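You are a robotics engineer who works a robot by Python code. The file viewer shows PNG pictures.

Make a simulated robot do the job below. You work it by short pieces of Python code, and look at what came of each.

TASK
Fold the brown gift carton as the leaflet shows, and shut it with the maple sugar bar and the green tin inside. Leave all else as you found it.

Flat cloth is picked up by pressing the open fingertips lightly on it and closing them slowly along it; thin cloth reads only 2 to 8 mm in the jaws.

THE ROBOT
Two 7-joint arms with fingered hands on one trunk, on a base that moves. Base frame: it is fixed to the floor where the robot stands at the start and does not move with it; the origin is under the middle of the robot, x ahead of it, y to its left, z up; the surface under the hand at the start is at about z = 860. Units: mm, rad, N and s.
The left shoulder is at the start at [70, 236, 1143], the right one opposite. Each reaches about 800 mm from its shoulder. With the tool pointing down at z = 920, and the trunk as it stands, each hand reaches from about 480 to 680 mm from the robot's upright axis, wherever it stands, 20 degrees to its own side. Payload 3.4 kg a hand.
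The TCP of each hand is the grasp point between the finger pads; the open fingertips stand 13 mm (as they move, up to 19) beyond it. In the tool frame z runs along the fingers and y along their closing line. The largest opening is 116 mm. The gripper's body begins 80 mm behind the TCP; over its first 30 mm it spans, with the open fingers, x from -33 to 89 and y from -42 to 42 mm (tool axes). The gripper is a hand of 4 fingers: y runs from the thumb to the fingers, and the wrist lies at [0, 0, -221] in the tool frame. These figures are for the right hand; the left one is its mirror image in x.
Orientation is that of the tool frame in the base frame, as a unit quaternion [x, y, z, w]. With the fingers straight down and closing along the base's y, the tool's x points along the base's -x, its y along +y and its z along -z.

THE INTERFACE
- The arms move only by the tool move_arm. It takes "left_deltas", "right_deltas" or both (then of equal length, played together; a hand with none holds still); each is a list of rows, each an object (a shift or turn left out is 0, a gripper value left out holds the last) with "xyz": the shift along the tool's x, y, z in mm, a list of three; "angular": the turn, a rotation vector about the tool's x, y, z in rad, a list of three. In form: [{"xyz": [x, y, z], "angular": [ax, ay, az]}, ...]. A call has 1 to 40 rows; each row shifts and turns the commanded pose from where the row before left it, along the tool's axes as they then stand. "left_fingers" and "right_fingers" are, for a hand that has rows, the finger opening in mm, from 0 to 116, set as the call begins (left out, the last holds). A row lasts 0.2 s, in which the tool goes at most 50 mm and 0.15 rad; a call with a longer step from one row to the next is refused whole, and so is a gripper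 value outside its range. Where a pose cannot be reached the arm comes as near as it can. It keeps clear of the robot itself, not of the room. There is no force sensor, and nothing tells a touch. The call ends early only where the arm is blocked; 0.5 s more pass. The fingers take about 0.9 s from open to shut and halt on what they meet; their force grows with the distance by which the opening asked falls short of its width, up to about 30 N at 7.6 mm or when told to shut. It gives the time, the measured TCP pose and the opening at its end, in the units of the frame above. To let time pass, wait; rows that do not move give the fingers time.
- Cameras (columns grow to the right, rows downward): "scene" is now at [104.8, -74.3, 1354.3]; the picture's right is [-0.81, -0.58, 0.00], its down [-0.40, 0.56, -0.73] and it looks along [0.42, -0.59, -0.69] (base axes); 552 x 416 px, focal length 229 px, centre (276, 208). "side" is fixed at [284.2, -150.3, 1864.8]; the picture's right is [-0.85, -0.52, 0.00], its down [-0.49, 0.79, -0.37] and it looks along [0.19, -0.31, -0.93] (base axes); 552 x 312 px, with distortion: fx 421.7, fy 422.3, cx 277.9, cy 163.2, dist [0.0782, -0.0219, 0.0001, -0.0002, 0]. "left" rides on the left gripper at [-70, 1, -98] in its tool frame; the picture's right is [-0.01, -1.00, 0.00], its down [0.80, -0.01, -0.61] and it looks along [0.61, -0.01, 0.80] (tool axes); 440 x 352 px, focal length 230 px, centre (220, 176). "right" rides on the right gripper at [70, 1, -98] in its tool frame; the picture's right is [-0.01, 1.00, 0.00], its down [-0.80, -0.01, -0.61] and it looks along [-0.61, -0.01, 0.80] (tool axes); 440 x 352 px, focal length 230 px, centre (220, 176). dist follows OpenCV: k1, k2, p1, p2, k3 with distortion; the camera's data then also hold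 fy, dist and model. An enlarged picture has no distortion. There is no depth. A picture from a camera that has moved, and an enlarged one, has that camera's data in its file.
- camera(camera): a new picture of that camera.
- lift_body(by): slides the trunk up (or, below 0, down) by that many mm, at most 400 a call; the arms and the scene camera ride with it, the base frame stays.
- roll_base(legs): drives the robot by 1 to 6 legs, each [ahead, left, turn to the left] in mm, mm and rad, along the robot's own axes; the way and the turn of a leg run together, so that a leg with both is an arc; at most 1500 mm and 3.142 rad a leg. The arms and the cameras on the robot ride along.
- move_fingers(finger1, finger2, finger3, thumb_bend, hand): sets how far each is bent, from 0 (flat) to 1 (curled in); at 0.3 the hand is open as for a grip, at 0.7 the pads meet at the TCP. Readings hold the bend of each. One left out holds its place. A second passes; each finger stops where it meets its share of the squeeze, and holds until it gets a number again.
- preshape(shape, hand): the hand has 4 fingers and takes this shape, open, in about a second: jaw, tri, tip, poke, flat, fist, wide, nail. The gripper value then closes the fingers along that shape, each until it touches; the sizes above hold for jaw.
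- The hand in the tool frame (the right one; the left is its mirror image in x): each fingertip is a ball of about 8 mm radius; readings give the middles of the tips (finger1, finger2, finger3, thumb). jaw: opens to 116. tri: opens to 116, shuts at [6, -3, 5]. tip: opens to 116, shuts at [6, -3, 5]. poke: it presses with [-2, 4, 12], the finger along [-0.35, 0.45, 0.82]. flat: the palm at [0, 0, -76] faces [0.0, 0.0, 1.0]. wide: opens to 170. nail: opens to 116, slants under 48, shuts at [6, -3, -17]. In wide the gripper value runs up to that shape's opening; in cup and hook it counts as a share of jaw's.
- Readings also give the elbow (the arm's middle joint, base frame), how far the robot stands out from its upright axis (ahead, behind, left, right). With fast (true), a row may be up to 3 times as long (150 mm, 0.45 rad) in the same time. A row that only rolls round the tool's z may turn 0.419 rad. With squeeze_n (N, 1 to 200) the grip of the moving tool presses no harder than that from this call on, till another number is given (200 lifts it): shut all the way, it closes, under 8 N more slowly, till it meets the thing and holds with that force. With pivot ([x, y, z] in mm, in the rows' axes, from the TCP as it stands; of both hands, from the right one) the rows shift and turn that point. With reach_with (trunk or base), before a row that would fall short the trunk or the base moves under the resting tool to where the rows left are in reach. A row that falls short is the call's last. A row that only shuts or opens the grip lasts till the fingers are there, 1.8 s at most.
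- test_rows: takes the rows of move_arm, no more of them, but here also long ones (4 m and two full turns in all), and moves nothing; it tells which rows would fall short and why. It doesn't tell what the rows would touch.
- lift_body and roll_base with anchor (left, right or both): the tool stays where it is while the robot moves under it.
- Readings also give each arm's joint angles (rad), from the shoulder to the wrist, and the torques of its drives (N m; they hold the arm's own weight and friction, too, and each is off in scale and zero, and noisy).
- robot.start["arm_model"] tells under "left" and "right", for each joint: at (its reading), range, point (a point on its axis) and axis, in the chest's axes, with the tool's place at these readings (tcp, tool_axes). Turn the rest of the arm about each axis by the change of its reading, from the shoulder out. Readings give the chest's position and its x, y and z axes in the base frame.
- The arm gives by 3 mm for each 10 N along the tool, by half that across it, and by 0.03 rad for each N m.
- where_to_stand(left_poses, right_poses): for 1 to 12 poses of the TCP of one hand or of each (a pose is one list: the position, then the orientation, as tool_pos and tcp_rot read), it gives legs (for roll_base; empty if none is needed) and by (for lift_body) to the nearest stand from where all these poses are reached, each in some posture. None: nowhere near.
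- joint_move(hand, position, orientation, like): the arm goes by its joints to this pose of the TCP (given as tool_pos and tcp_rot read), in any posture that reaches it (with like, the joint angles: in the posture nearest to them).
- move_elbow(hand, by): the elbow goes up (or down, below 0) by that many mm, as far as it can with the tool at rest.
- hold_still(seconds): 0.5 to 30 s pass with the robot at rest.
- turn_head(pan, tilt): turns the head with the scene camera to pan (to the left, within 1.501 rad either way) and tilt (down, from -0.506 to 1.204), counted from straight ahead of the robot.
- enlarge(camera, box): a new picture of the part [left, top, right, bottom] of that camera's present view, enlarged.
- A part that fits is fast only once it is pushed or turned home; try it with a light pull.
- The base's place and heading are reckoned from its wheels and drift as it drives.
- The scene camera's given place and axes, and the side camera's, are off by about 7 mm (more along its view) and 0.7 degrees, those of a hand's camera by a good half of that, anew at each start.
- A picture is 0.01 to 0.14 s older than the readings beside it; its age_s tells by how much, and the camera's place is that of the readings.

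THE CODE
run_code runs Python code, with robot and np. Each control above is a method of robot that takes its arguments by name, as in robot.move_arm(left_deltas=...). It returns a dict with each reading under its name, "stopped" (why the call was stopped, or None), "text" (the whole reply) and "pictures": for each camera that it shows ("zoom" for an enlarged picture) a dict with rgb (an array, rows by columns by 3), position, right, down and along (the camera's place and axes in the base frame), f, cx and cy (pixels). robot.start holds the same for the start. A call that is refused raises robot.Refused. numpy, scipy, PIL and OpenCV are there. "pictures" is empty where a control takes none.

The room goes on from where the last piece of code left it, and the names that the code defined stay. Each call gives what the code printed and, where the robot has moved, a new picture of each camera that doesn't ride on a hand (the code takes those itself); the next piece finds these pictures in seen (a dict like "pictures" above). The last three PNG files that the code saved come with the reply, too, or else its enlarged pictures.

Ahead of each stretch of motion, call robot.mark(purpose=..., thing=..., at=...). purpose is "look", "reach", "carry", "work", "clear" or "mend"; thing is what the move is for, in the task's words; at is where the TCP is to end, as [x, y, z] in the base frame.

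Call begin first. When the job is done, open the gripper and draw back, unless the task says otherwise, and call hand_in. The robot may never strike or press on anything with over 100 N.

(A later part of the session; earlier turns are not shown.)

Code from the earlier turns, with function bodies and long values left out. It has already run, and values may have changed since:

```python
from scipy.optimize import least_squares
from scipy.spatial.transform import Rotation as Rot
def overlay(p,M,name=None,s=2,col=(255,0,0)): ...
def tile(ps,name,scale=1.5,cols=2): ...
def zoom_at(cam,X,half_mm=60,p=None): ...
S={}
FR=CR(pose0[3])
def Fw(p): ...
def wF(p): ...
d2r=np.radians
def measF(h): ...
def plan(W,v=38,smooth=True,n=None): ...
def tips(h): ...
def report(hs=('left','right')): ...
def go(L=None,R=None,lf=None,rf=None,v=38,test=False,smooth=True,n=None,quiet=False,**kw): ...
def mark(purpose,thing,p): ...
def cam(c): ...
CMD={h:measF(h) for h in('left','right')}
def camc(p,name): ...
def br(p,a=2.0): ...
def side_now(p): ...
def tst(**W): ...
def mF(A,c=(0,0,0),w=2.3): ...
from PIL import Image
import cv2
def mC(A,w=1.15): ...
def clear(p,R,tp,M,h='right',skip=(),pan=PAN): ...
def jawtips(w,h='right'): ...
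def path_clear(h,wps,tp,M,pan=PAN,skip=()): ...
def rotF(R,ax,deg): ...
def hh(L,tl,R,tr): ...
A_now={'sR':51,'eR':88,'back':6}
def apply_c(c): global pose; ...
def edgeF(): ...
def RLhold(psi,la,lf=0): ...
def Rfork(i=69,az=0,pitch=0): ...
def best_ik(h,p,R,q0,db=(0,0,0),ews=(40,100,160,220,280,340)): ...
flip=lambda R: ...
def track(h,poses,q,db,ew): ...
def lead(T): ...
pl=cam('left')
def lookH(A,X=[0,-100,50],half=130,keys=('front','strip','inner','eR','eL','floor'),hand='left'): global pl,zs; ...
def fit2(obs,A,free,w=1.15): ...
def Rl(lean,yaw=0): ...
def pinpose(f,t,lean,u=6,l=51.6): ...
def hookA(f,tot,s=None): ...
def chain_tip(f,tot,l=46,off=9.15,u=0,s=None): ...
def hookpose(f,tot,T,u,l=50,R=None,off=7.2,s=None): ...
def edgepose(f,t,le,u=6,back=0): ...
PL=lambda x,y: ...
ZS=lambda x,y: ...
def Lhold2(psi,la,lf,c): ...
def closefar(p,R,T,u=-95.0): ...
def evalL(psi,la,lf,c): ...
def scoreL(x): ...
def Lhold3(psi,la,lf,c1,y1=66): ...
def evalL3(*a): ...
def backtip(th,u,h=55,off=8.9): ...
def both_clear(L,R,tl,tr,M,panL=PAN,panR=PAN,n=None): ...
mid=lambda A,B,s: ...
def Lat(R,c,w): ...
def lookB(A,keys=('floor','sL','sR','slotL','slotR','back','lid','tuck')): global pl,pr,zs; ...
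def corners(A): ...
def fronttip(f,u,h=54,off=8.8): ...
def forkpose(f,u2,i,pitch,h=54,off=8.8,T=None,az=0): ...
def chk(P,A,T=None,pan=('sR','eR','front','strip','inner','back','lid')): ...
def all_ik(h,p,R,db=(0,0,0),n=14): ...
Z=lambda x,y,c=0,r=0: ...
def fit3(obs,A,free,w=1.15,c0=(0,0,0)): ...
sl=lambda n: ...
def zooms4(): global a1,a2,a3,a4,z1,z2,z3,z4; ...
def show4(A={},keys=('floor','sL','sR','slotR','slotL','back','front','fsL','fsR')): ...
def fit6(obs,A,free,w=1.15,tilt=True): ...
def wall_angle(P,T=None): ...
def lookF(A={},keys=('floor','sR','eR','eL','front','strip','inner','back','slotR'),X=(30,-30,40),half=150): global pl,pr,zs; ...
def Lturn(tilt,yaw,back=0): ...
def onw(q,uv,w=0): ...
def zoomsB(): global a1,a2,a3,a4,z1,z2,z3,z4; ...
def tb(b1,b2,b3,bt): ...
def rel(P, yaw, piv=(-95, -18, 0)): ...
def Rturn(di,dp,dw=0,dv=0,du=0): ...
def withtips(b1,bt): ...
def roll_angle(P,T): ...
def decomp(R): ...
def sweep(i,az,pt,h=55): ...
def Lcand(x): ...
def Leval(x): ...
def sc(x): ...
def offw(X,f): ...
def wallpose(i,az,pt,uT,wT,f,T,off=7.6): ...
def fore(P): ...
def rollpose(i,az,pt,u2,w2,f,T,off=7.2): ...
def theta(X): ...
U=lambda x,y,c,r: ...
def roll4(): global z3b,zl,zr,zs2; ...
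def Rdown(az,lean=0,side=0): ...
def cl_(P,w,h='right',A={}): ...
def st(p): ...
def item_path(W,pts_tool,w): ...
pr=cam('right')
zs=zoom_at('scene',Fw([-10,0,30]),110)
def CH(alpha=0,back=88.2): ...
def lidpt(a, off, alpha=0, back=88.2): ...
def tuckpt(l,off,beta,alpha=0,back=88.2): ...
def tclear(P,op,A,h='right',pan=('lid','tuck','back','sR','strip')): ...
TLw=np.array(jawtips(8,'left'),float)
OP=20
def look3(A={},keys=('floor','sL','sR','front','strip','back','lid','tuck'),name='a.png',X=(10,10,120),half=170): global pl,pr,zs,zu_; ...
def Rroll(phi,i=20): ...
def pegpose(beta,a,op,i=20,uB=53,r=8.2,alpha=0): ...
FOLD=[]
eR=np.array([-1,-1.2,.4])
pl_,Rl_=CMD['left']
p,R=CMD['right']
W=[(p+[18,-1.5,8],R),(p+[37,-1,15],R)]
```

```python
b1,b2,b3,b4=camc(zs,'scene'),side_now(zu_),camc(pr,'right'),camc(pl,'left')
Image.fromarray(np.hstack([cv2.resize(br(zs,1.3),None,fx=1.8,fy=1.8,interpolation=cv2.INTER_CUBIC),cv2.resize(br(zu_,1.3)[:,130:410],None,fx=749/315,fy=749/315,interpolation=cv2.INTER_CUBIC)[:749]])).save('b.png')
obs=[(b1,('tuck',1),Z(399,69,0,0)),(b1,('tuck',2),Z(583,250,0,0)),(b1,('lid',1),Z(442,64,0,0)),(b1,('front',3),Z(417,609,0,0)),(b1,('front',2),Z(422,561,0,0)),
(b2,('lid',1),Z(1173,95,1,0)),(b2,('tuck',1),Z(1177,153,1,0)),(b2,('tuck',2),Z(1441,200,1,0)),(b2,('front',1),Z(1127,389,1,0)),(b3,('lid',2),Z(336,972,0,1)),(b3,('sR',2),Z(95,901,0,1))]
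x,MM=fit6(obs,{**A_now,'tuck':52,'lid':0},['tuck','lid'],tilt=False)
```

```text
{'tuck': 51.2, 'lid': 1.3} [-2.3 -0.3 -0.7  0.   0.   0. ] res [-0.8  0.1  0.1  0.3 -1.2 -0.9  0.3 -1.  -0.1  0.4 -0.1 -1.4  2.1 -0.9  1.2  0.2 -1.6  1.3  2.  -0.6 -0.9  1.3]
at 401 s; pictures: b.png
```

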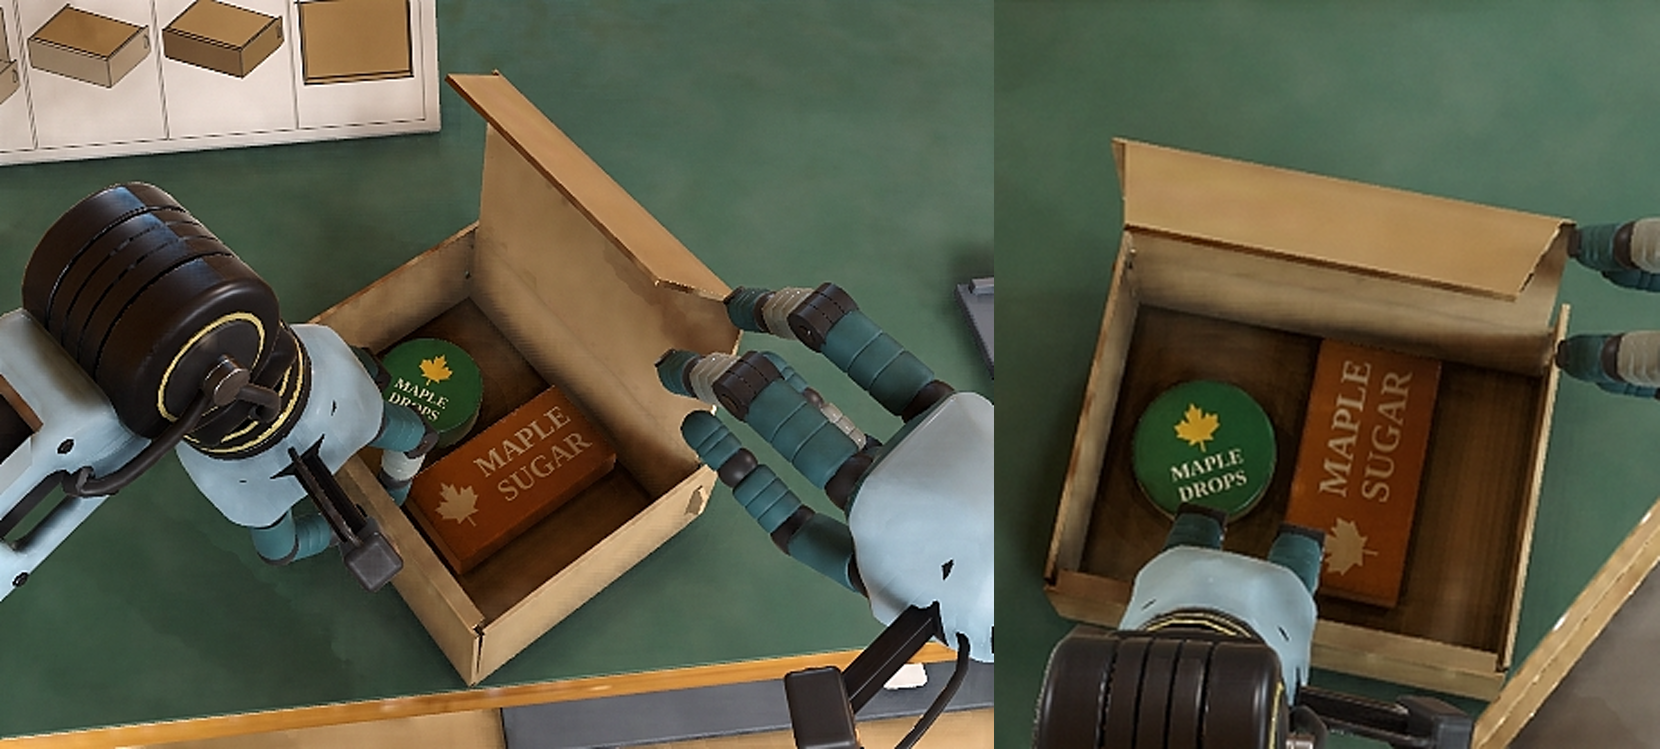

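```python
apply_c((-2.3,-0.3,-0.7)); A_now.update(lid=1.3,tuck=51)
def hold2(beta,l,phi,op,u1=48,alpha=1.3,r=8.2,i=20):
    T=np.array(jawtips(op),float); R=Rroll(phi,i); return np.array([u1,*tuckpt(l,r,beta,alpha)])-R@T[0],R
OP2=44; T2=np.array(jawtips(OP2),float)
p,R=CMD['right']; print(p.round(1))
Q0=(np.array([103,58,206.]),Rroll(116)); Q1=hold2(51,42,136,OP2,u1=86,r=18); Q2=hold2(51,42,138,OP2,u1=50,r=15)
WA=[Q0,Q1,Q2]
for P in [(p,R)]+WA: print(P[0].round(0),tclear(P,OP2,{}))
print(path_clear('right',WA,T2,mC(A_now),pan=['lid','tuck']))
PRS=[(51,42,140),(70,42,148),(90,42,157),(110,42,167),(128,42,175)]
WB=[hold2(b,l,ph,OP2) for b,l,ph in PRS]
for (b,l,ph),P in zip(PRS,WB): print(b,P[0].round(0),tclear(P,OP2,{'tuck':b}),hh(measF('left'),TLw,P,T2)[0])
print(tst(R=WA+WB))
```

```text
[103.2  41.1 191.7]
[103.  41. 192.] {'1': ('tuck', 18.5, '1d0.0'), '2': ('tuck', 12.8, '2d0.0'), '3': ('lid', 16.2, '3d0.0'), 'T': ('lid', 40.2, 'Td0.0'), 'rest': ('lid', 95.9, 'palm')}
[103.  58. 206.] {'1': ('tuck', 16.0, '1d0.0'), '2': ('tuck', 26.9, '2d0.0'), '3': ('lid', 19.5, '3d0.0'), 'T': ('lid', 22.7, 'Td0.0'), 'rest': ('lid', 100.7, 'palm')}
[ 93.  84. 225.] {'1': ('tuck', 15.6, '1d0.0'), '2': ('tuck', 45.9, '2d0.0'), '3': ('lid', 47.1, '3d0.0'), 'T': ('lid', 19.2, 'Td0.0'), 'rest': ('lid', 98.1, 'palm')}
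[ 57.  82. 224.] {'1': ('tuck', 5.9, '1d0.0'), '2': ('tuck', 42.5, '2d0.0'), '3': ('lid', 45.2, '3d0.0'), 'T': ('lid', 12.6, 'Td0.0'), 'rest': ('lid', 65.2, 'palm')}
[('tuck', 14.8, '2d0.0'), ('lid', 15.5, '3d0.0'), ('tuck', 16.0, '1d0.0'), ('tuck', 16.2, '1d0.0'), ('lid', 17.7, 'Td0.0'), ('tuck', 15.6, '1d0.0'), ('tuck', 7.5, '1d0.0'), ('tuck', 5.9, '1d0.0')]
51 [ 54.  78. 219.] {'1': ('tuck', -0.9, '1d0.0'), '2': ('tuck', 35.7, '2d0.0'), '3': ('lid', 40.3, '3d0.0'), 'T': ('lid', 9.6, 'Td0.0'), 'rest': ('lid', 60.7, 'palm')} 123.3
70 [ 53.  69. 213.] {'1': ('tuck', -0.9, '1d0.0'), '2': ('tuck', 34.5, '2d0.0'), '3': ('lid', 32.2, '3d0.0'), 'T': ('lid', 5.3, 'Td0.0'), 'rest': ('lid', 56.0, 'palm')} 110.2
90 [ 51.  63. 205.] {'1': ('tuck', -0.9, '1d0.0'), '2': ('tuck', 32.1, '2d0.0'), '3': ('lid', 25.0, '3d0.0'), 'T': ('lid', 4.3, 'Td0.0'), 'rest': ('lid', 51.1, 'palm')} 99.0
110 [ 49.  61. 196.] {'1': ('tuck', -0.9, '1d0.0'), '2': ('tuck', 29.0, '2d0.0'), '3': ('lid', 20.2, '3d0.0'), 'T': ('lid', 7.1, 'Td0.0'), 'rest': ('lid', 46.6, 'palm')} 92.6
128 [ 47.  63. 187.] {'1': ('tuck', -0.9, '1d0.0'), '2': ('tuck', 25.3, '2d0.0'), '3': ('lid', 18.2, '3d0.0'), 'T': ('lid', 12.5, 'Td0.0'), 'rest': ('lid', 42.1, 'palm')} 92.2
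every row is in reach
at 401 s; pictures: scene, side
```

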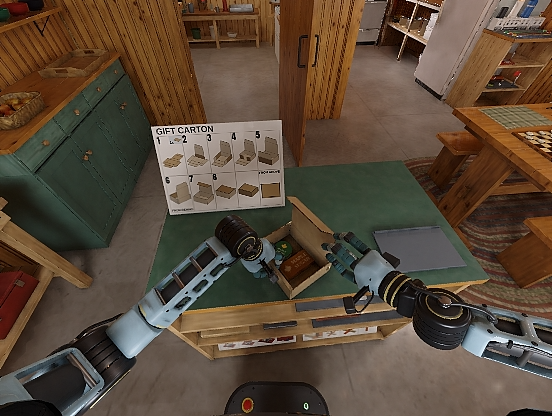

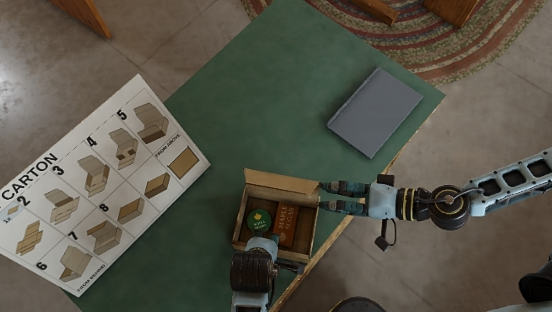

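```python
eR=np.array([-.6,-1.3,1.2])
mark('work','brown gift carton: tuck flap',WB[-1][0])
go(R=[(P[0]-eR,P[1]) for P in WA+WB[1:]],rf=OP2,n=18); report(['left'])
look3({'tuck':128})
```

```text
t 404.6 18 rows
right pos [ 46.9  63.2 187.6] err [-0.8 -1.2  1.7] rot [-0.01  0.02  0.19] w 44.0 bend [0.55, 0.55, 0.55, 0.55] elbow [521. 176. 363.]
   tips [[49.1, 32.0, 171.0], [35.4, 35.3, 206.4], [36.1, 94.8, 201.9], [49.5, 91.4, 167.2]]
   q [0.646, 1.218, -1.33, 2.274, -0.421, -0.463, -0.003] tau [4.51, 4.34, 4.14, 1.7, -0.29, -0.13, -0.2]
left pos [-12.2 -65.2  47.9] err [-0.7  0.3  2.9] rot [-0.29  0.54 -0.13] w 7.3 bend [0.68, 0.69, 0.7, 0.68] elbow [  46. -437.  204.]
   tips [[7.4, -54.1, 47.8], [-31.4, -54.8, 48.0], [-31.6, -72.6, 41.6], [7.0, -72.2, 42.3]]
   q [0.319, 0.278, -0.74, 1.785, -2.665, 1.482, 2.983] tau [4.73, -0.56, 3.36, 3.05, 0.37, 0.26, -0.07]
at 405 s; pictures: scene, side, a.png
```

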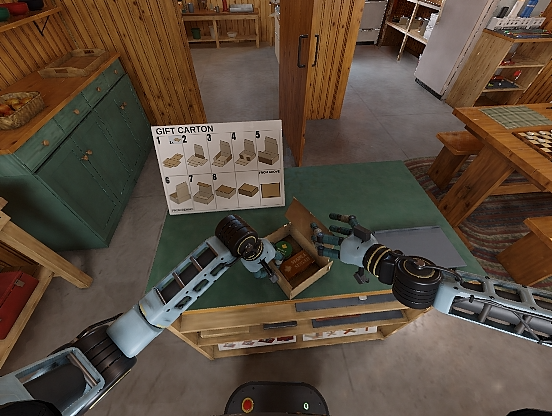

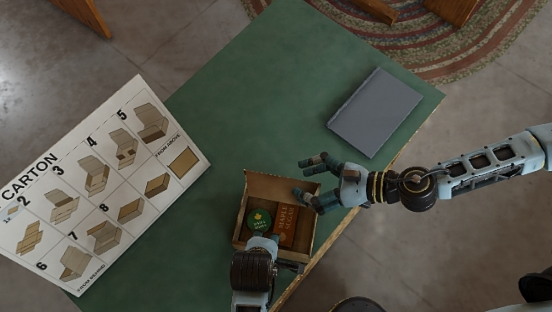

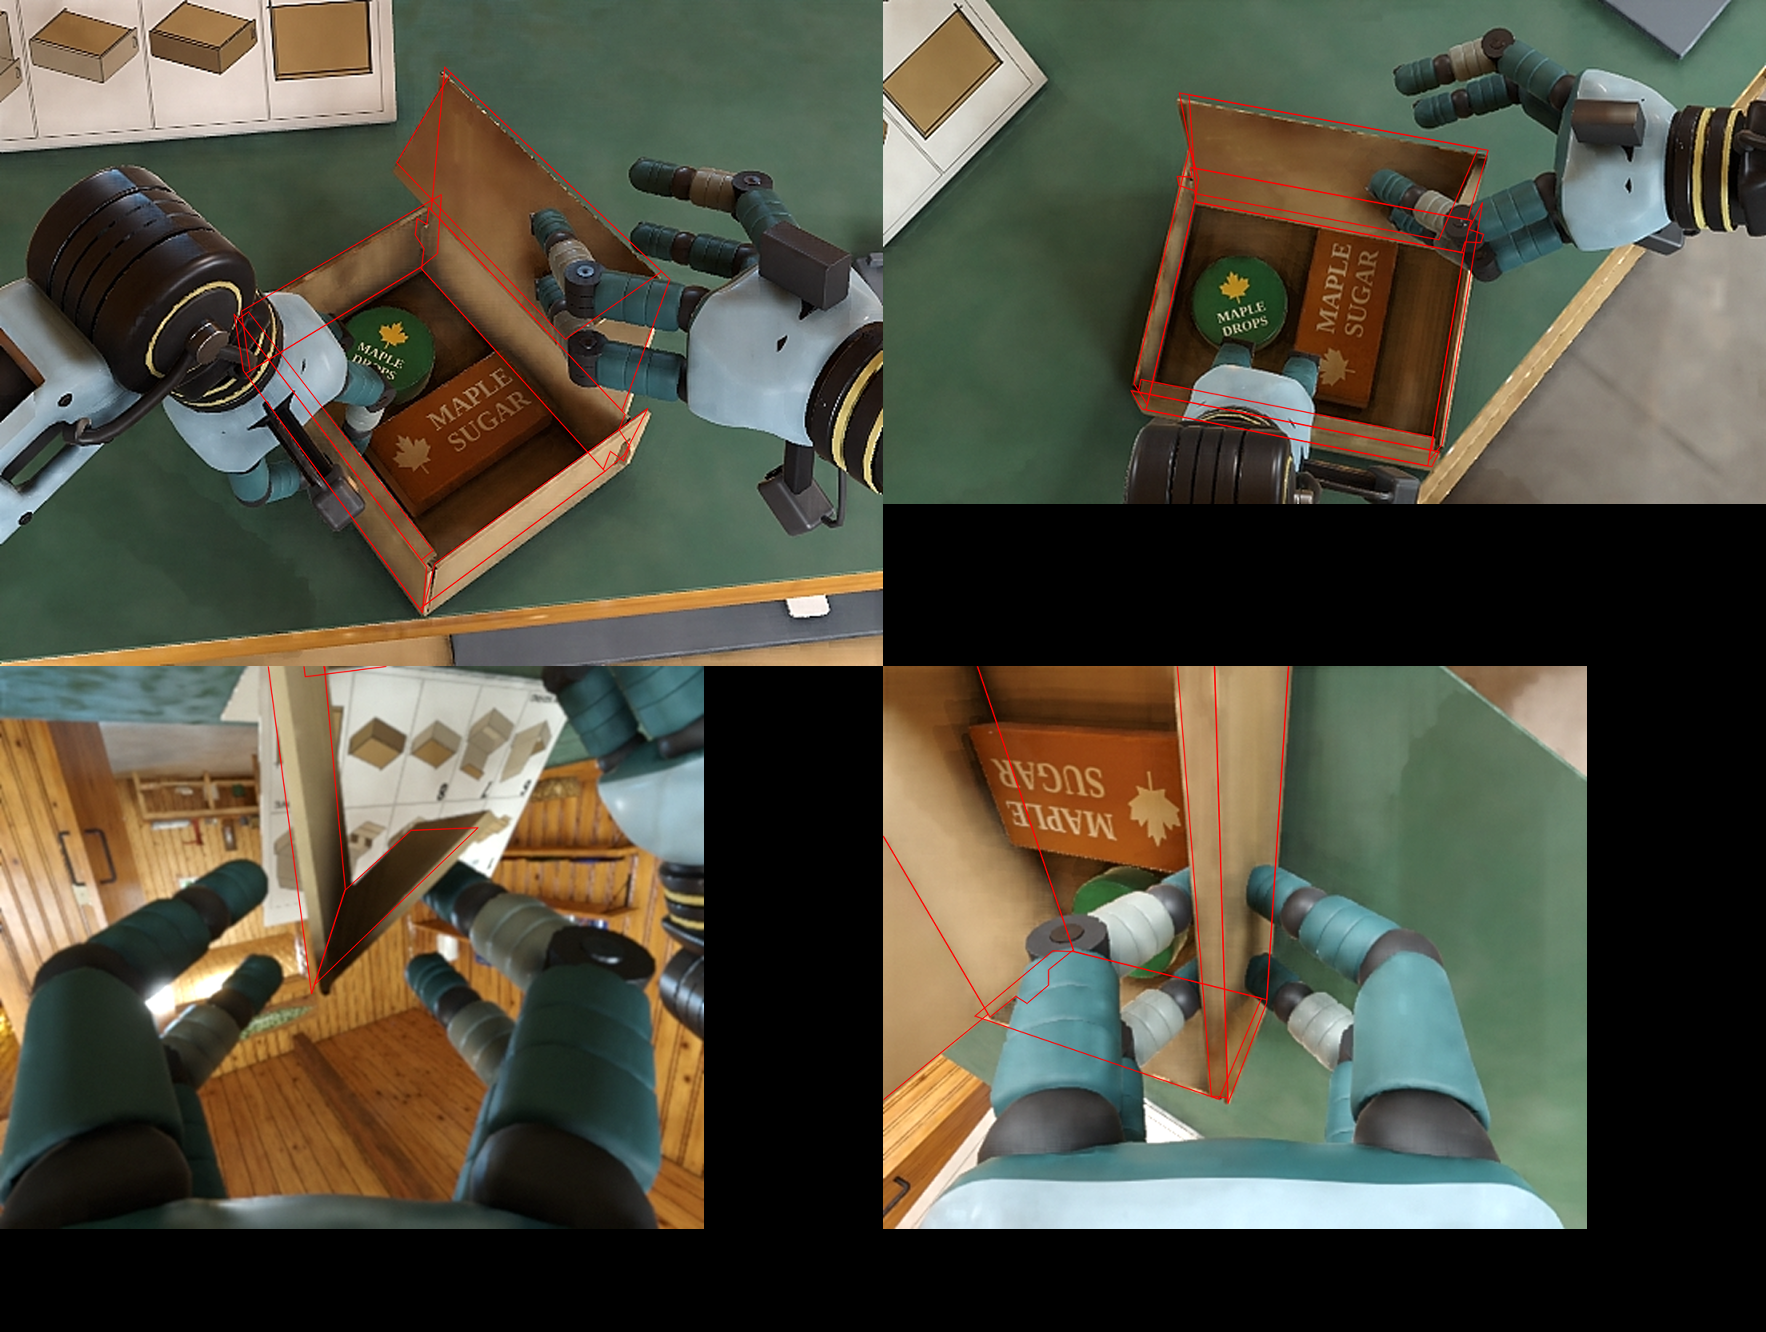

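```python
def Rg(phi,i=20): return rotF(Rroll(180,i),[1,0,0],phi-180)
def grip(beta,l,op,alpha,back=90.5,u1=47,r=8.0,rt=8.0):
    T=np.array(jawtips(op),float); B=tuckpt(l,r,beta,alpha,back); H,C,t=CH(alpha,back); n=np.array([np.sin(t),-np.cos(t)]); e=np.array([np.cos(t),np.sin(t)])
    f=lambda x:((B+(Rg(x[0])@(T[3]-T[0]))[1:])-C)@n-rt
    ph=least_squares(f,[140+alpha]).x[0]; R=Rg(ph); a=-((B+(R@(T[3]-T[0]))[1:])-C)@e
    return (np.array([u1,*B])-R@T[0],R),round(ph,1),round(a,1)
OP3=29; T3=np.array(jawtips(OP3),float); LLn=measF('left')
GR={}
for al in(0,10,22,35,50,58,62,64):
    P,ph,a=grip(117,30,OP3,al); GR[al]=P; A={'back':90.5,'lid':al,'tuck':117}; M=mC({**A_now,**A})
    print(al,ph,a,P[0].round(0),'tip',M['tuck'][1][1:].round(0),tclear(P,OP3,A,pan=('sR','strip','inner','front')),hh(LLn,TLw,P,T3)[0],'L',min(clear(*LLn,np.array(jawtips(44,'left'),float),M,'left',pan=['lid','tuck']).values()))
print(tclear(GR[0],44,{'back':90.5,'lid':0,'tuck':104}))
print(tclear(GR[0],OP3,{'back':90.5,'lid':0,'tuck':117}))
print(tst(R=[GR[a] for a in(0,10,22,35,50,62)]))
```

```text
0 149.0 30.0 [ 45.  64. 188.] tip [ 17. 164.] {'1': ('sR', 115.2, '1d0.0'), '2': ('sR', 148.4, '2d0.0'), '3': ('sR', 120.4, '3d1.0'), 'T': ('sR', 84.9, 'Td1.0'), 'rest': ('sR', 110.3, 'cam')} 96.6 L (68.7, '2p0.2')
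10 159.0 30.0 [ 45.  43. 185.] tip [  1. 154.] {'1': ('sR', 108.4, '1d0.0'), '2': ('sR', 144.2, '2d0.0'), '3': ('sR', 122.9, '3d1.0'), 'T': ('sR', 87.4, 'Td1.0'), 'rest': ('sR', 106.8, 'cam')} 76.9 L (50.2, '2p0.3')
22 171.0 30.0 [ 45.  19. 178.] tip [-16. 138.] {'1': ('sR', 96.4, '1d0.0'), '2': ('sR', 133.9, '2d0.0'), '3': ('sR', 124.9, '3d0.7'), 'T': ('sR', 87.6, 'Td0.6'), 'rest': ('sR', 100.4, 'cam')} 54.7 L (27.1, '2p0.3')
35 184.0 30.0 [ 45.  -6. 164.] tip [-31. 118.] {'1': ('strip', 74.0, '1d0.0'), '2': ('strip', 106.7, '2d0.0'), '3': ('sR', 119.4, '3d0.3'), 'T': ('sR', 81.5, 'Td0.3'), 'rest': ('sR', 91.8, 'cam')} 30.7 L (2.6, '2p0.3')
50 199.0 30.0 [ 45. -29. 142.] tip [-41.  91.] {'1': ('strip', 41.9, '1d0.4'), '2': ('strip', 73.9, '2d0.0'), '3': ('strip', 99.6, '3d0.0'), 'T': ('sR', 68.7, 'Td0.1'), 'rest': ('sR', 77.3, 'palm')} -2.3 L (-9.3, '1p0.2')
58 207.0 30.0 [ 45. -39. 128.] tip [-44.  76.] {'1': ('strip', 24.2, '1d0.4'), '2': ('strip', 56.2, '2d0.0'), '3': ('strip', 83.3, '3d0.0'), 'T': ('sR', 60.4, 'Td0.1'), 'rest': ('sR', 62.4, 'palm')} -2.7 L (-10.2, '2p0.3')
62 211.0 30.0 [ 45. -43. 121.] tip [-44.  68.] {'1': ('strip', 15.3, '1d0.4'), '2': ('strip', 47.4, '2d0.0'), '3': ('strip', 74.9, '3d0.0'), 'T': ('sR', 55.9, 'Td0.3'), 'rest': ('sR', 55.4, 'palm')} 4.5 L (-9.9, '1p0.3')
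64 213.0 30.0 [ 45. -45. 117.] tip [-44.  64.] {'1': ('strip', 11.0, '1d0.4'), '2': ('strip', 43.0, '2d0.0'), '3': ('strip', 70.7, '3d0.0'), 'T': ('sR', 53.6, 'Td0.3'), 'rest': ('sR', 52.2, 'palm')} 8.9 L (-8.6, '2p0.5')
{'1': ('tuck', -2.7, '1d0.0'), '2': ('tuck', 22.3, '2d0.0'), '3': ('lid', 23.9, '3d0.0'), 'T': ('lid', 5.2, 'Td0.0'), 'rest': ('lid', 39.6, 'palm')}
{'1': ('tuck', -1.1, '1d0.0'), '2': ('lid', 17.5, '2d0.0'), '3': ('lid', 17.5, '3d0.0'), 'T': ('lid', -1.2, 'Td0.0'), 'rest': ('lid', 39.6, 'palm')}
every row is in reach
at 405 s; pictures: scene, side
```

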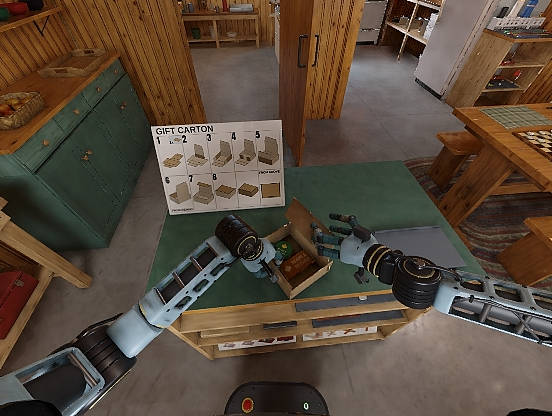

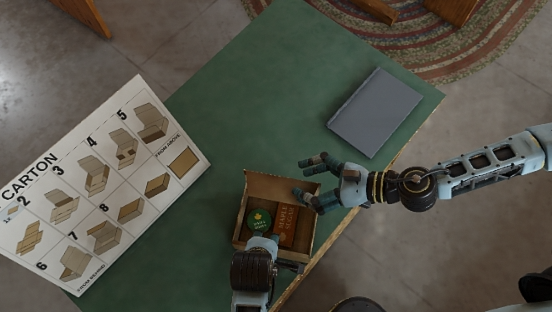

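```python
eR=np.array([-.6,-1.2,1.2])
mark('work','brown gift carton: lid',GR[22][0])
go(R=[(GR[0][0]-eR,GR[0][1])],n=4)
W=[grip(117,30,OP3,a)[0] for a in(3,10,16,22)]
go(R=[(P[0]-eR,P[1]) for P in W],rf=OP3,n=8); report(['left'])
look3({'back':90.5,'lid':22,'tuck':117})
```

```text
t 406.3 6 rows
right pos [ 45.1  63.7 186.2] err [-0.7 -1.7 -0.1] rot [-0.01 -0.09  0.19] w 44.5 bend [0.54, 0.55, 0.55, 0.55] elbow [535. 167. 353.]
   tips [[48.3, 27.6, 185.5], [34.3, 46.8, 215.5], [33.3, 98.1, 185.2], [46.9, 80.1, 155.3]]
   q [0.433, 1.222, -1.063, 2.164, -0.442, -0.117, 0.421] tau [4.92, 4.9, 4.35, 2.77, -0.2, 0.09, -0.08]
t 408.4 8 rows
right pos [ 45.2  17.6 176.3] err [-0.6 -2.1 -0.4] rot [ 0.26 -0.03  0.08] w 21.3 bend [0.6, 0.65, 0.65, 0.63] elbow [508. 169. 340.]
   tips [[47.9, -6.8, 161.3], [34.9, 4.1, 195.9], [34.6, 35.9, 190.4], [48.5, 32.4, 155.0]]
   q [0.593, 1.133, -1.347, 2.297, -0.447, -0.517, 0.003] tau [4.5, 3.13, 3.53, 2.54, -0.23, 0.06, 0.0]
left pos [-11.9 -65.6  48. ] err [-0.4 -0.   3. ] rot [-0.33  0.34 -0.28] w 7.3 bend [0.69, 0.69, 0.69, 0.68] elbow [  45. -437.  206.]
   tips [[7.1, -55.8, 47.2], [-31.1, -55.0, 48.1], [-31.4, -73.2, 40.3], [6.6, -73.4, 40.7]]
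   q [0.323, 0.278, -0.74, 1.782, -2.66, 1.482, 2.976] tau [4.53, -0.03, 4.33, 2.29, 0.13, -0.08, 0.12]
at 409 s; pictures: scene, side, a.png
```

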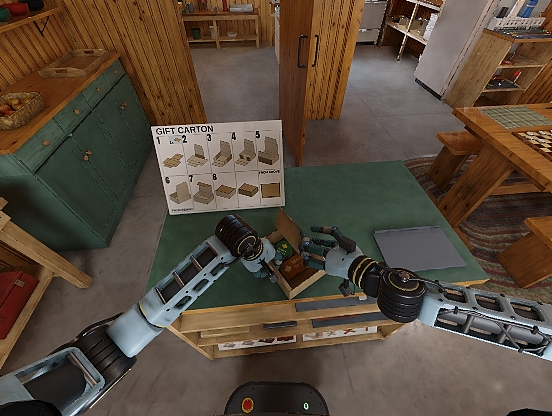

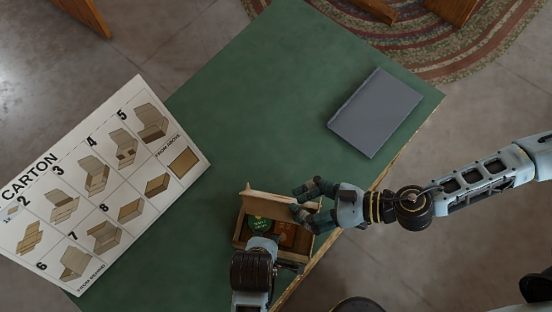

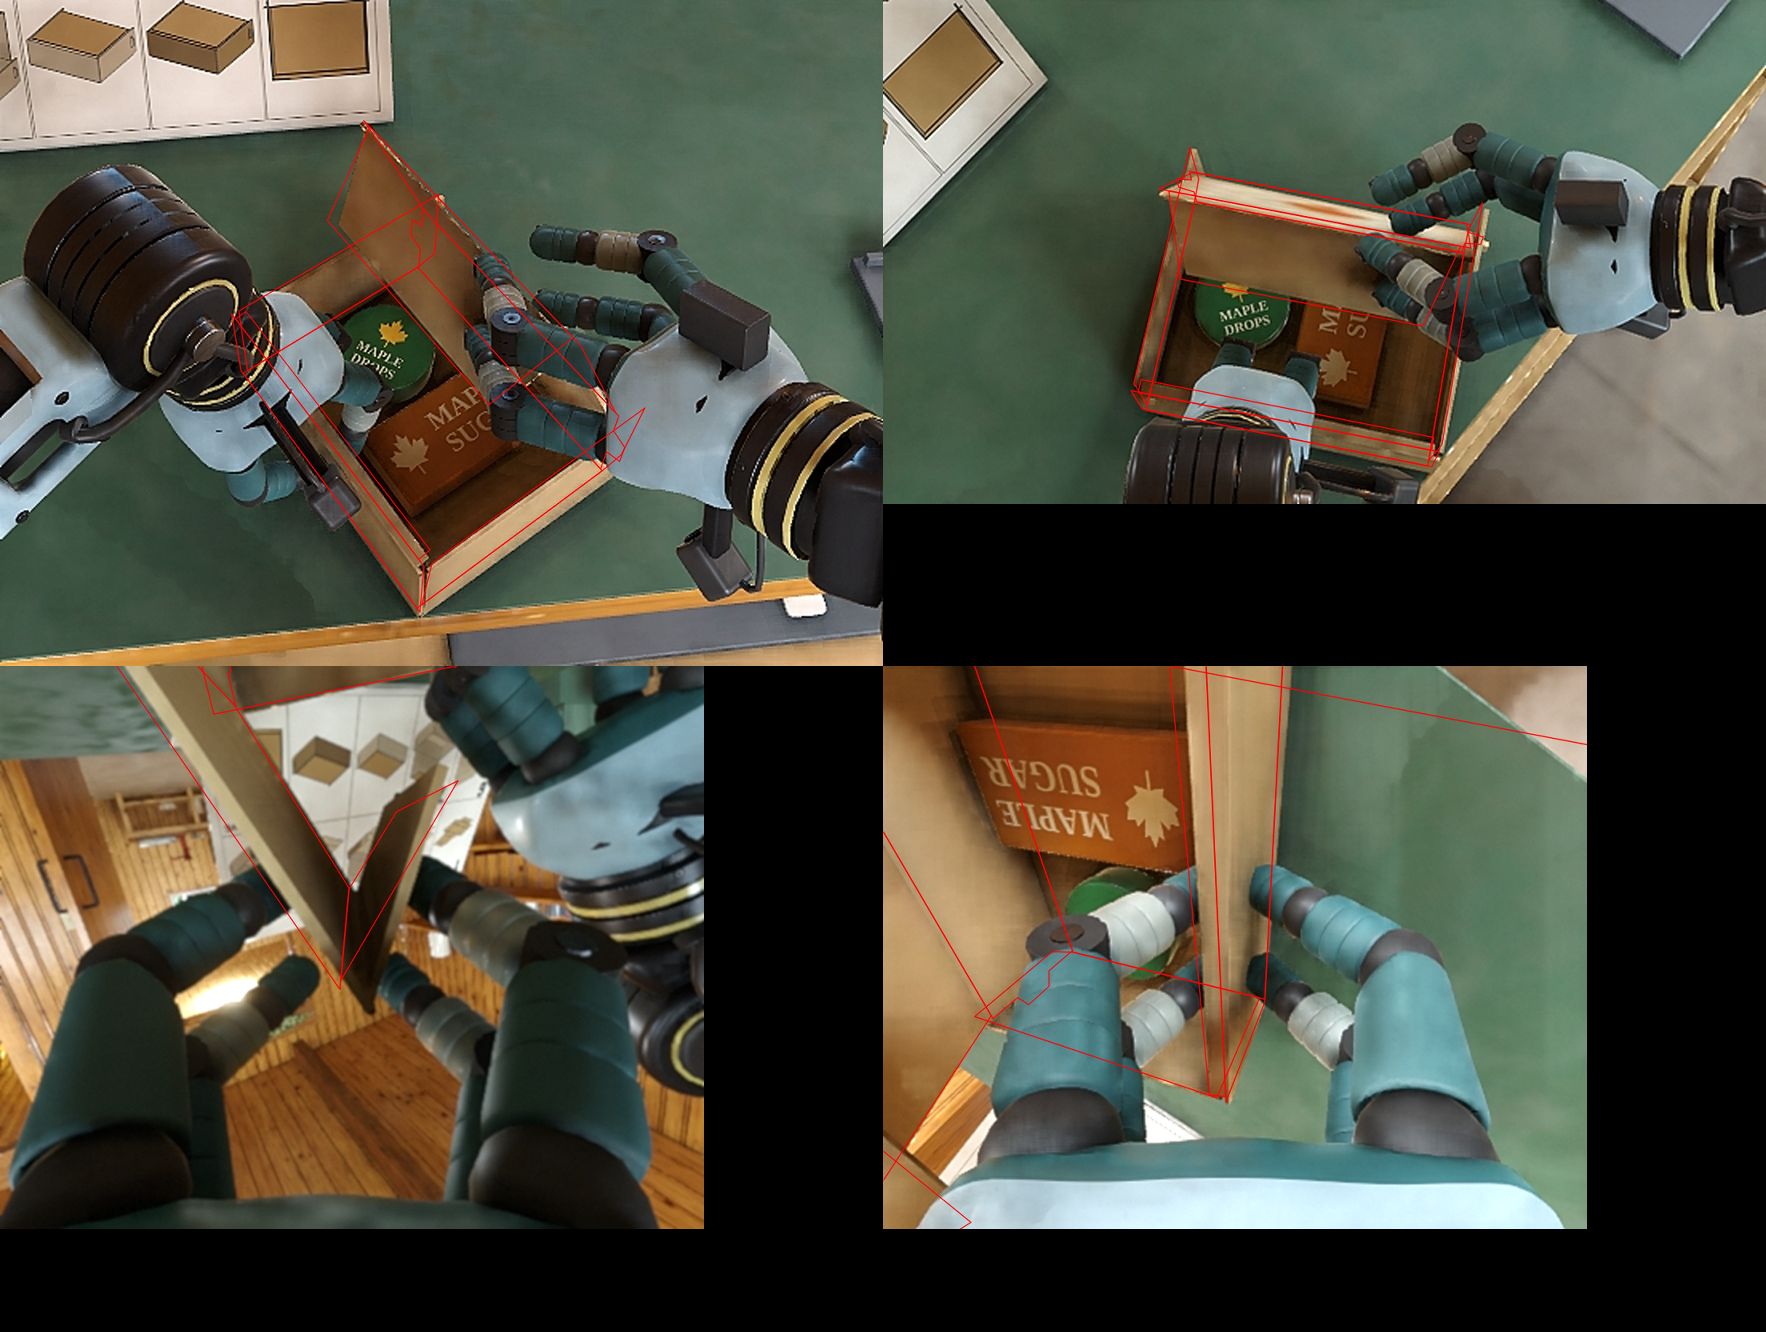

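```python
b1,b2,b3,b4=camc(zs,'scene'),side_now(zu_),camc(pr,'right'),camc(pl,'left')
obs=[(b1,('tuck',1),Z(339,228,0,0)),(b1,('lid',1),Z(362,123,0,0)),(b1,('front',3),Z(421,612,0,0)),(b1,('front',2),Z(421,567,0,0)),
(b2,('lid',1),Z(1158,193,1,0)),(b2,('tuck',1),Z(1166,279,1,0)),(b2,('sL',2),Z(1192,150,1,0)),(b2,('front',1),Z(1132,392,1,0)),(b3,('lid',2),Z(372,1014,0,1)),(b3,('tuck',2),Z(445,766,0,1)),(b3,('tuck',1),Z(381,818,0,1))]
x,MM=fit6(obs,{**A_now,'back':90.5,'tuck':125,'lid':22},['tuck','lid'],tilt=False)
x,MM=fit6(obs,{**A_now,'back':90.5,'tuck':125,'lid':22},['tuck','lid'],tilt=True)
p2=cam('right'); z5=zoom_at('scene',Fw([88,20,20]),70); z6=zoom_at('side',Fw([-80,20,40]),60)
M=mF({**A_now,'back':90.5},w=1.15)
tile([br(p2,1.5),overlay({**camc(z5,'scene'),'rgb':br(z5,1.4)},{k:M[k] for k in('sR','front')},s=1),overlay({**side_now(z6),'rgb':br(z6,1.4)},{k:M[k] for k in('sL','front')},s=1)],'b.png',1.6)
```

```text
{'tuck': 123.1, 'lid': 22.4} [ 0.6 -1.   0.2  0.   0.   0. ] res [-3.1 -2.8  0.1  0.  -1.6  1.2  0.6  0.8  0.8 -0.5  9.5 -2.  -0.6 -0.6 -0.4 -0.1 -5.4 -6.1  0.  -0.6  5.5 -7.9]
{'tuck': 127.7, 'lid': 22.7} [ 1.6 -0.7  0.5  1.   0.2  5.1] res [-1.  -4.  -1.4 -1.1 -1.   0.5  0.3  0.9  1.3  1.3 11.1 -3.8  0.4 -2.1 -0.  -0.2 -0.6 -1.6 -0.4  1.8  4.4 -4.8]
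at 409 s; pictures: b.png
```

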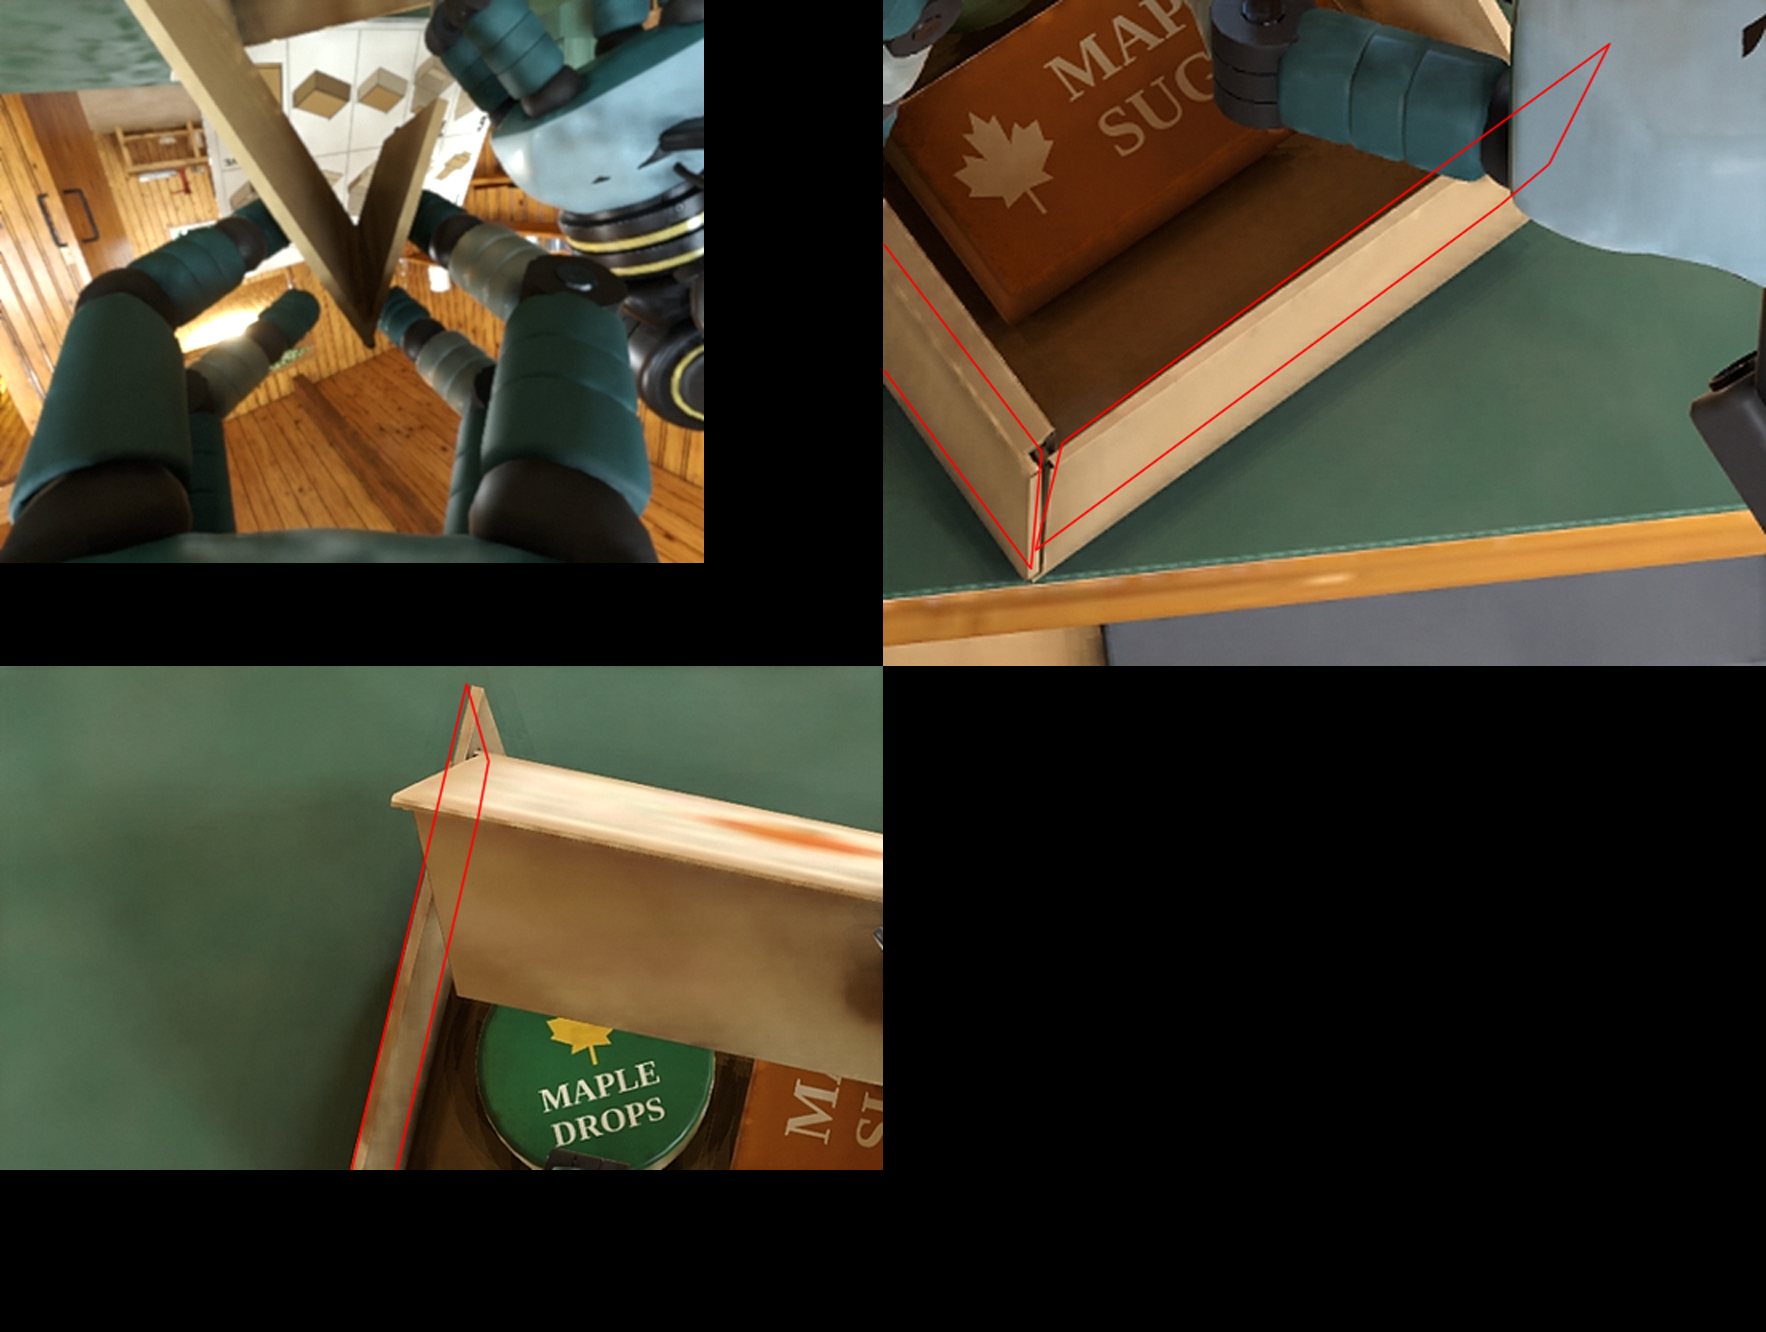

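```python
c2=camc(p2,'right')
def onu(q,uv,u):
    d=np.array(q['right'])*(uv[0]-q['cx'])/q['f']+np.array(q['down'])*(uv[1]-q['cy'])/q['f']+np.array(q['along']); o=wF(q['position']); d=FR.T@d; return o+d*(u-o[0])/d[0]
Cm=onu(c2,np.array([372,345])/1.6,82.6); Lm=onu(c2,np.array([130,0])/1.6,82.6); Tm=onu(c2,np.array([445,100])/1.6,66.1)
print(Cm.round(1),Lm.round(1),Tm.round(1))
ang=lambda d:np.degrees(np.arctan2(d[2],d[1]))
tl_=ang(Cm-Lm); print('lid dir',tl_,'tuck dir',ang(Tm-Cm)%360,'beta',ang(Tm-Cm)%360-tl_, np.linalg.norm((Tm-Cm)[1:]))
Hm=Cm[1:]-124*np.array([np.cos(d2r(tl_)),np.sin(d2r(tl_))]); print('H',Hm)
RR=measF('right'); tR=np.array(S['right_fingertips']); X=tips('right'); print(X.round(1))
e_=(Tm-Cm)[1:]/np.linalg.norm((Tm-Cm)[1:]); print('l',(X[0,1:]-Cm[1:])@e_,'off',(X[0,1:]-Cm[1:])@np.array([e_[1],-e_[0]]))
e2=np.array([np.cos(d2r(tl_)),np.sin(d2r(tl_))]); print('a',-(X[3,1:]-Cm[1:])@e2,'off',(X[3,1:]-Cm[1:])@np.array([e2[1],-e2[0]]))
print(edgeF())
```

```text
[ 82.6  12.3 186.4] [ 82.6  45.2 110.7] [ 66.1 -13.7 134.8]
lid dir 113.47498338639348 tuck dir 243.30467014999547 beta 129.829686763602 57.78197126443857
H [61.691 72.662]
[[ 47.9  -6.8 161.3]
 [ 34.9   4.1 195.9]
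 [ 34.6  35.9 190.4]
 [ 48.5  32.4 155. ]]
l 30.983472929428114 off 5.845341642498708
a 36.834849053418885 off 5.971260173831873
(np.float64(128.42675019418823), np.float64(0.5649438854753894))
at 409 s; pictures: none, as the robot has not moved
```

```python
G0=(RR[0].copy(),RR[1].copy()); C0=Cm[1:].copy(); t0=tl_
def carry(alpha,back=90.5,dr=0):
    H,C,t=CH(alpha,back); C=C+dr*np.array([np.cos(t),np.sin(t)]); Q=Rot.from_rotvec([t-d2r(t0),0,0]).as_matrix()
    return np.r_[G0[0][0],C]+Q@(G0[0]-np.r_[G0[0][0],C0]),Q@G0[1]
sh=np.array([-20,6,0.]); eR=np.array([-.6,-1.2,.6])
pl_,Rl_=CMD['left']; P1=carry(23,dr=1); P2=carry(24,dr=0.5)
WL=[(pl_+[0,0,1],Rl_),(pl_+sh+[0,0,1.5],Rl_)]; WR=[(P1[0]-eR,P1[1]),(P2[0]-eR+sh,P2[1])]
print(WR[0][0]-CMD['right'][0]); print(tst(L=WL,R=WR))
o=plan({'left':[WL[1]],'right':[WR[1]]},n=5)
for a,b in zip(o['left'][0],o['right'][0]): print((a[0]-pl_).round(1),(b[0]-CMD['right'][0]).round(1))
```

```text
[ 0.045  3.212 -7.581]
every row is in reach
[-2.2  0.7  0.2] [-2.2  0.8 -1. ]
[-6.7  2.   0.5] [-6.7  2.5 -2.9]
[-13.3   4.    1. ] [-13.3   5.1  -5.9]
[-17.8   5.3   1.3] [-17.7   6.8  -7.8]
[-20.    6.    1.5] [-20.    7.6  -8.8]
at 409 s; pictures: scene, side
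```

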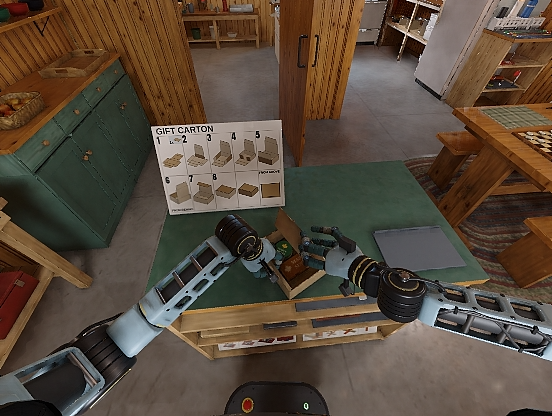

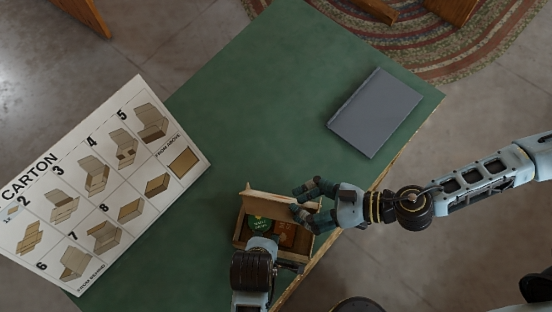

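```python
mark('carry','brown gift carton',WR[1][0])
go(L=[WL[1]],R=[WR[1]],n=6)
apply_c((-19.5,5.5,0))
look3({'back':90.5,'lid':24,'tuck':130})
print(tips('right').round(1).tolist(),tips('left').round(1).tolist())
```

```text
t 410.5 6 rows
left pos [-32.4 -59.2  47.1] err [-0.9  0.4  0.6] rot [-0.55  0.4  -0.39] w 7.3 bend [0.69, 0.69, 0.69, 0.68] elbow [  38. -429.  209.]
   tips [[-13.5, -49.4, 46.2], [-51.6, -48.6, 47.2], [-51.9, -66.8, 39.5], [-13.8, -67.7, 40.9]]
   q [0.367, 0.267, -0.719, 1.717, -2.632, 1.477, 2.941] tau [8.52, -1.82, 6.76, 4.39, 0.11, -1.28, 0.07]
right pos [ 24.8  25.2 169.2] err [-1.  -2.1  1.4] rot [ 0.42  0.1  -0.02] w 22.1 bend [0.59, 0.64, 0.63, 0.63] elbow [491. 170. 333.]
   tips [[26.2, -1.0, 153.8], [15.1, 10.6, 187.8], [13.3, 44.9, 182.9], [26.0, 40.4, 146.9]]
   q [0.658, 1.072, -1.386, 2.213, -0.428, -0.504, -0.012] tau [4.7, 3.41, 3.43, 2.37, -0.19, 0.09, -0.05]
[[45.7, -6.5, 153.8], [34.6, 5.1, 187.8], [32.8, 39.4, 182.9], [45.5, 34.9, 146.9]] [[6.0, -54.9, 46.2], [-32.1, -54.1, 47.2], [-32.4, -72.3, 39.5], [5.7, -73.2, 40.9]]
at 410 s; pictures: scene, side, a.png
```

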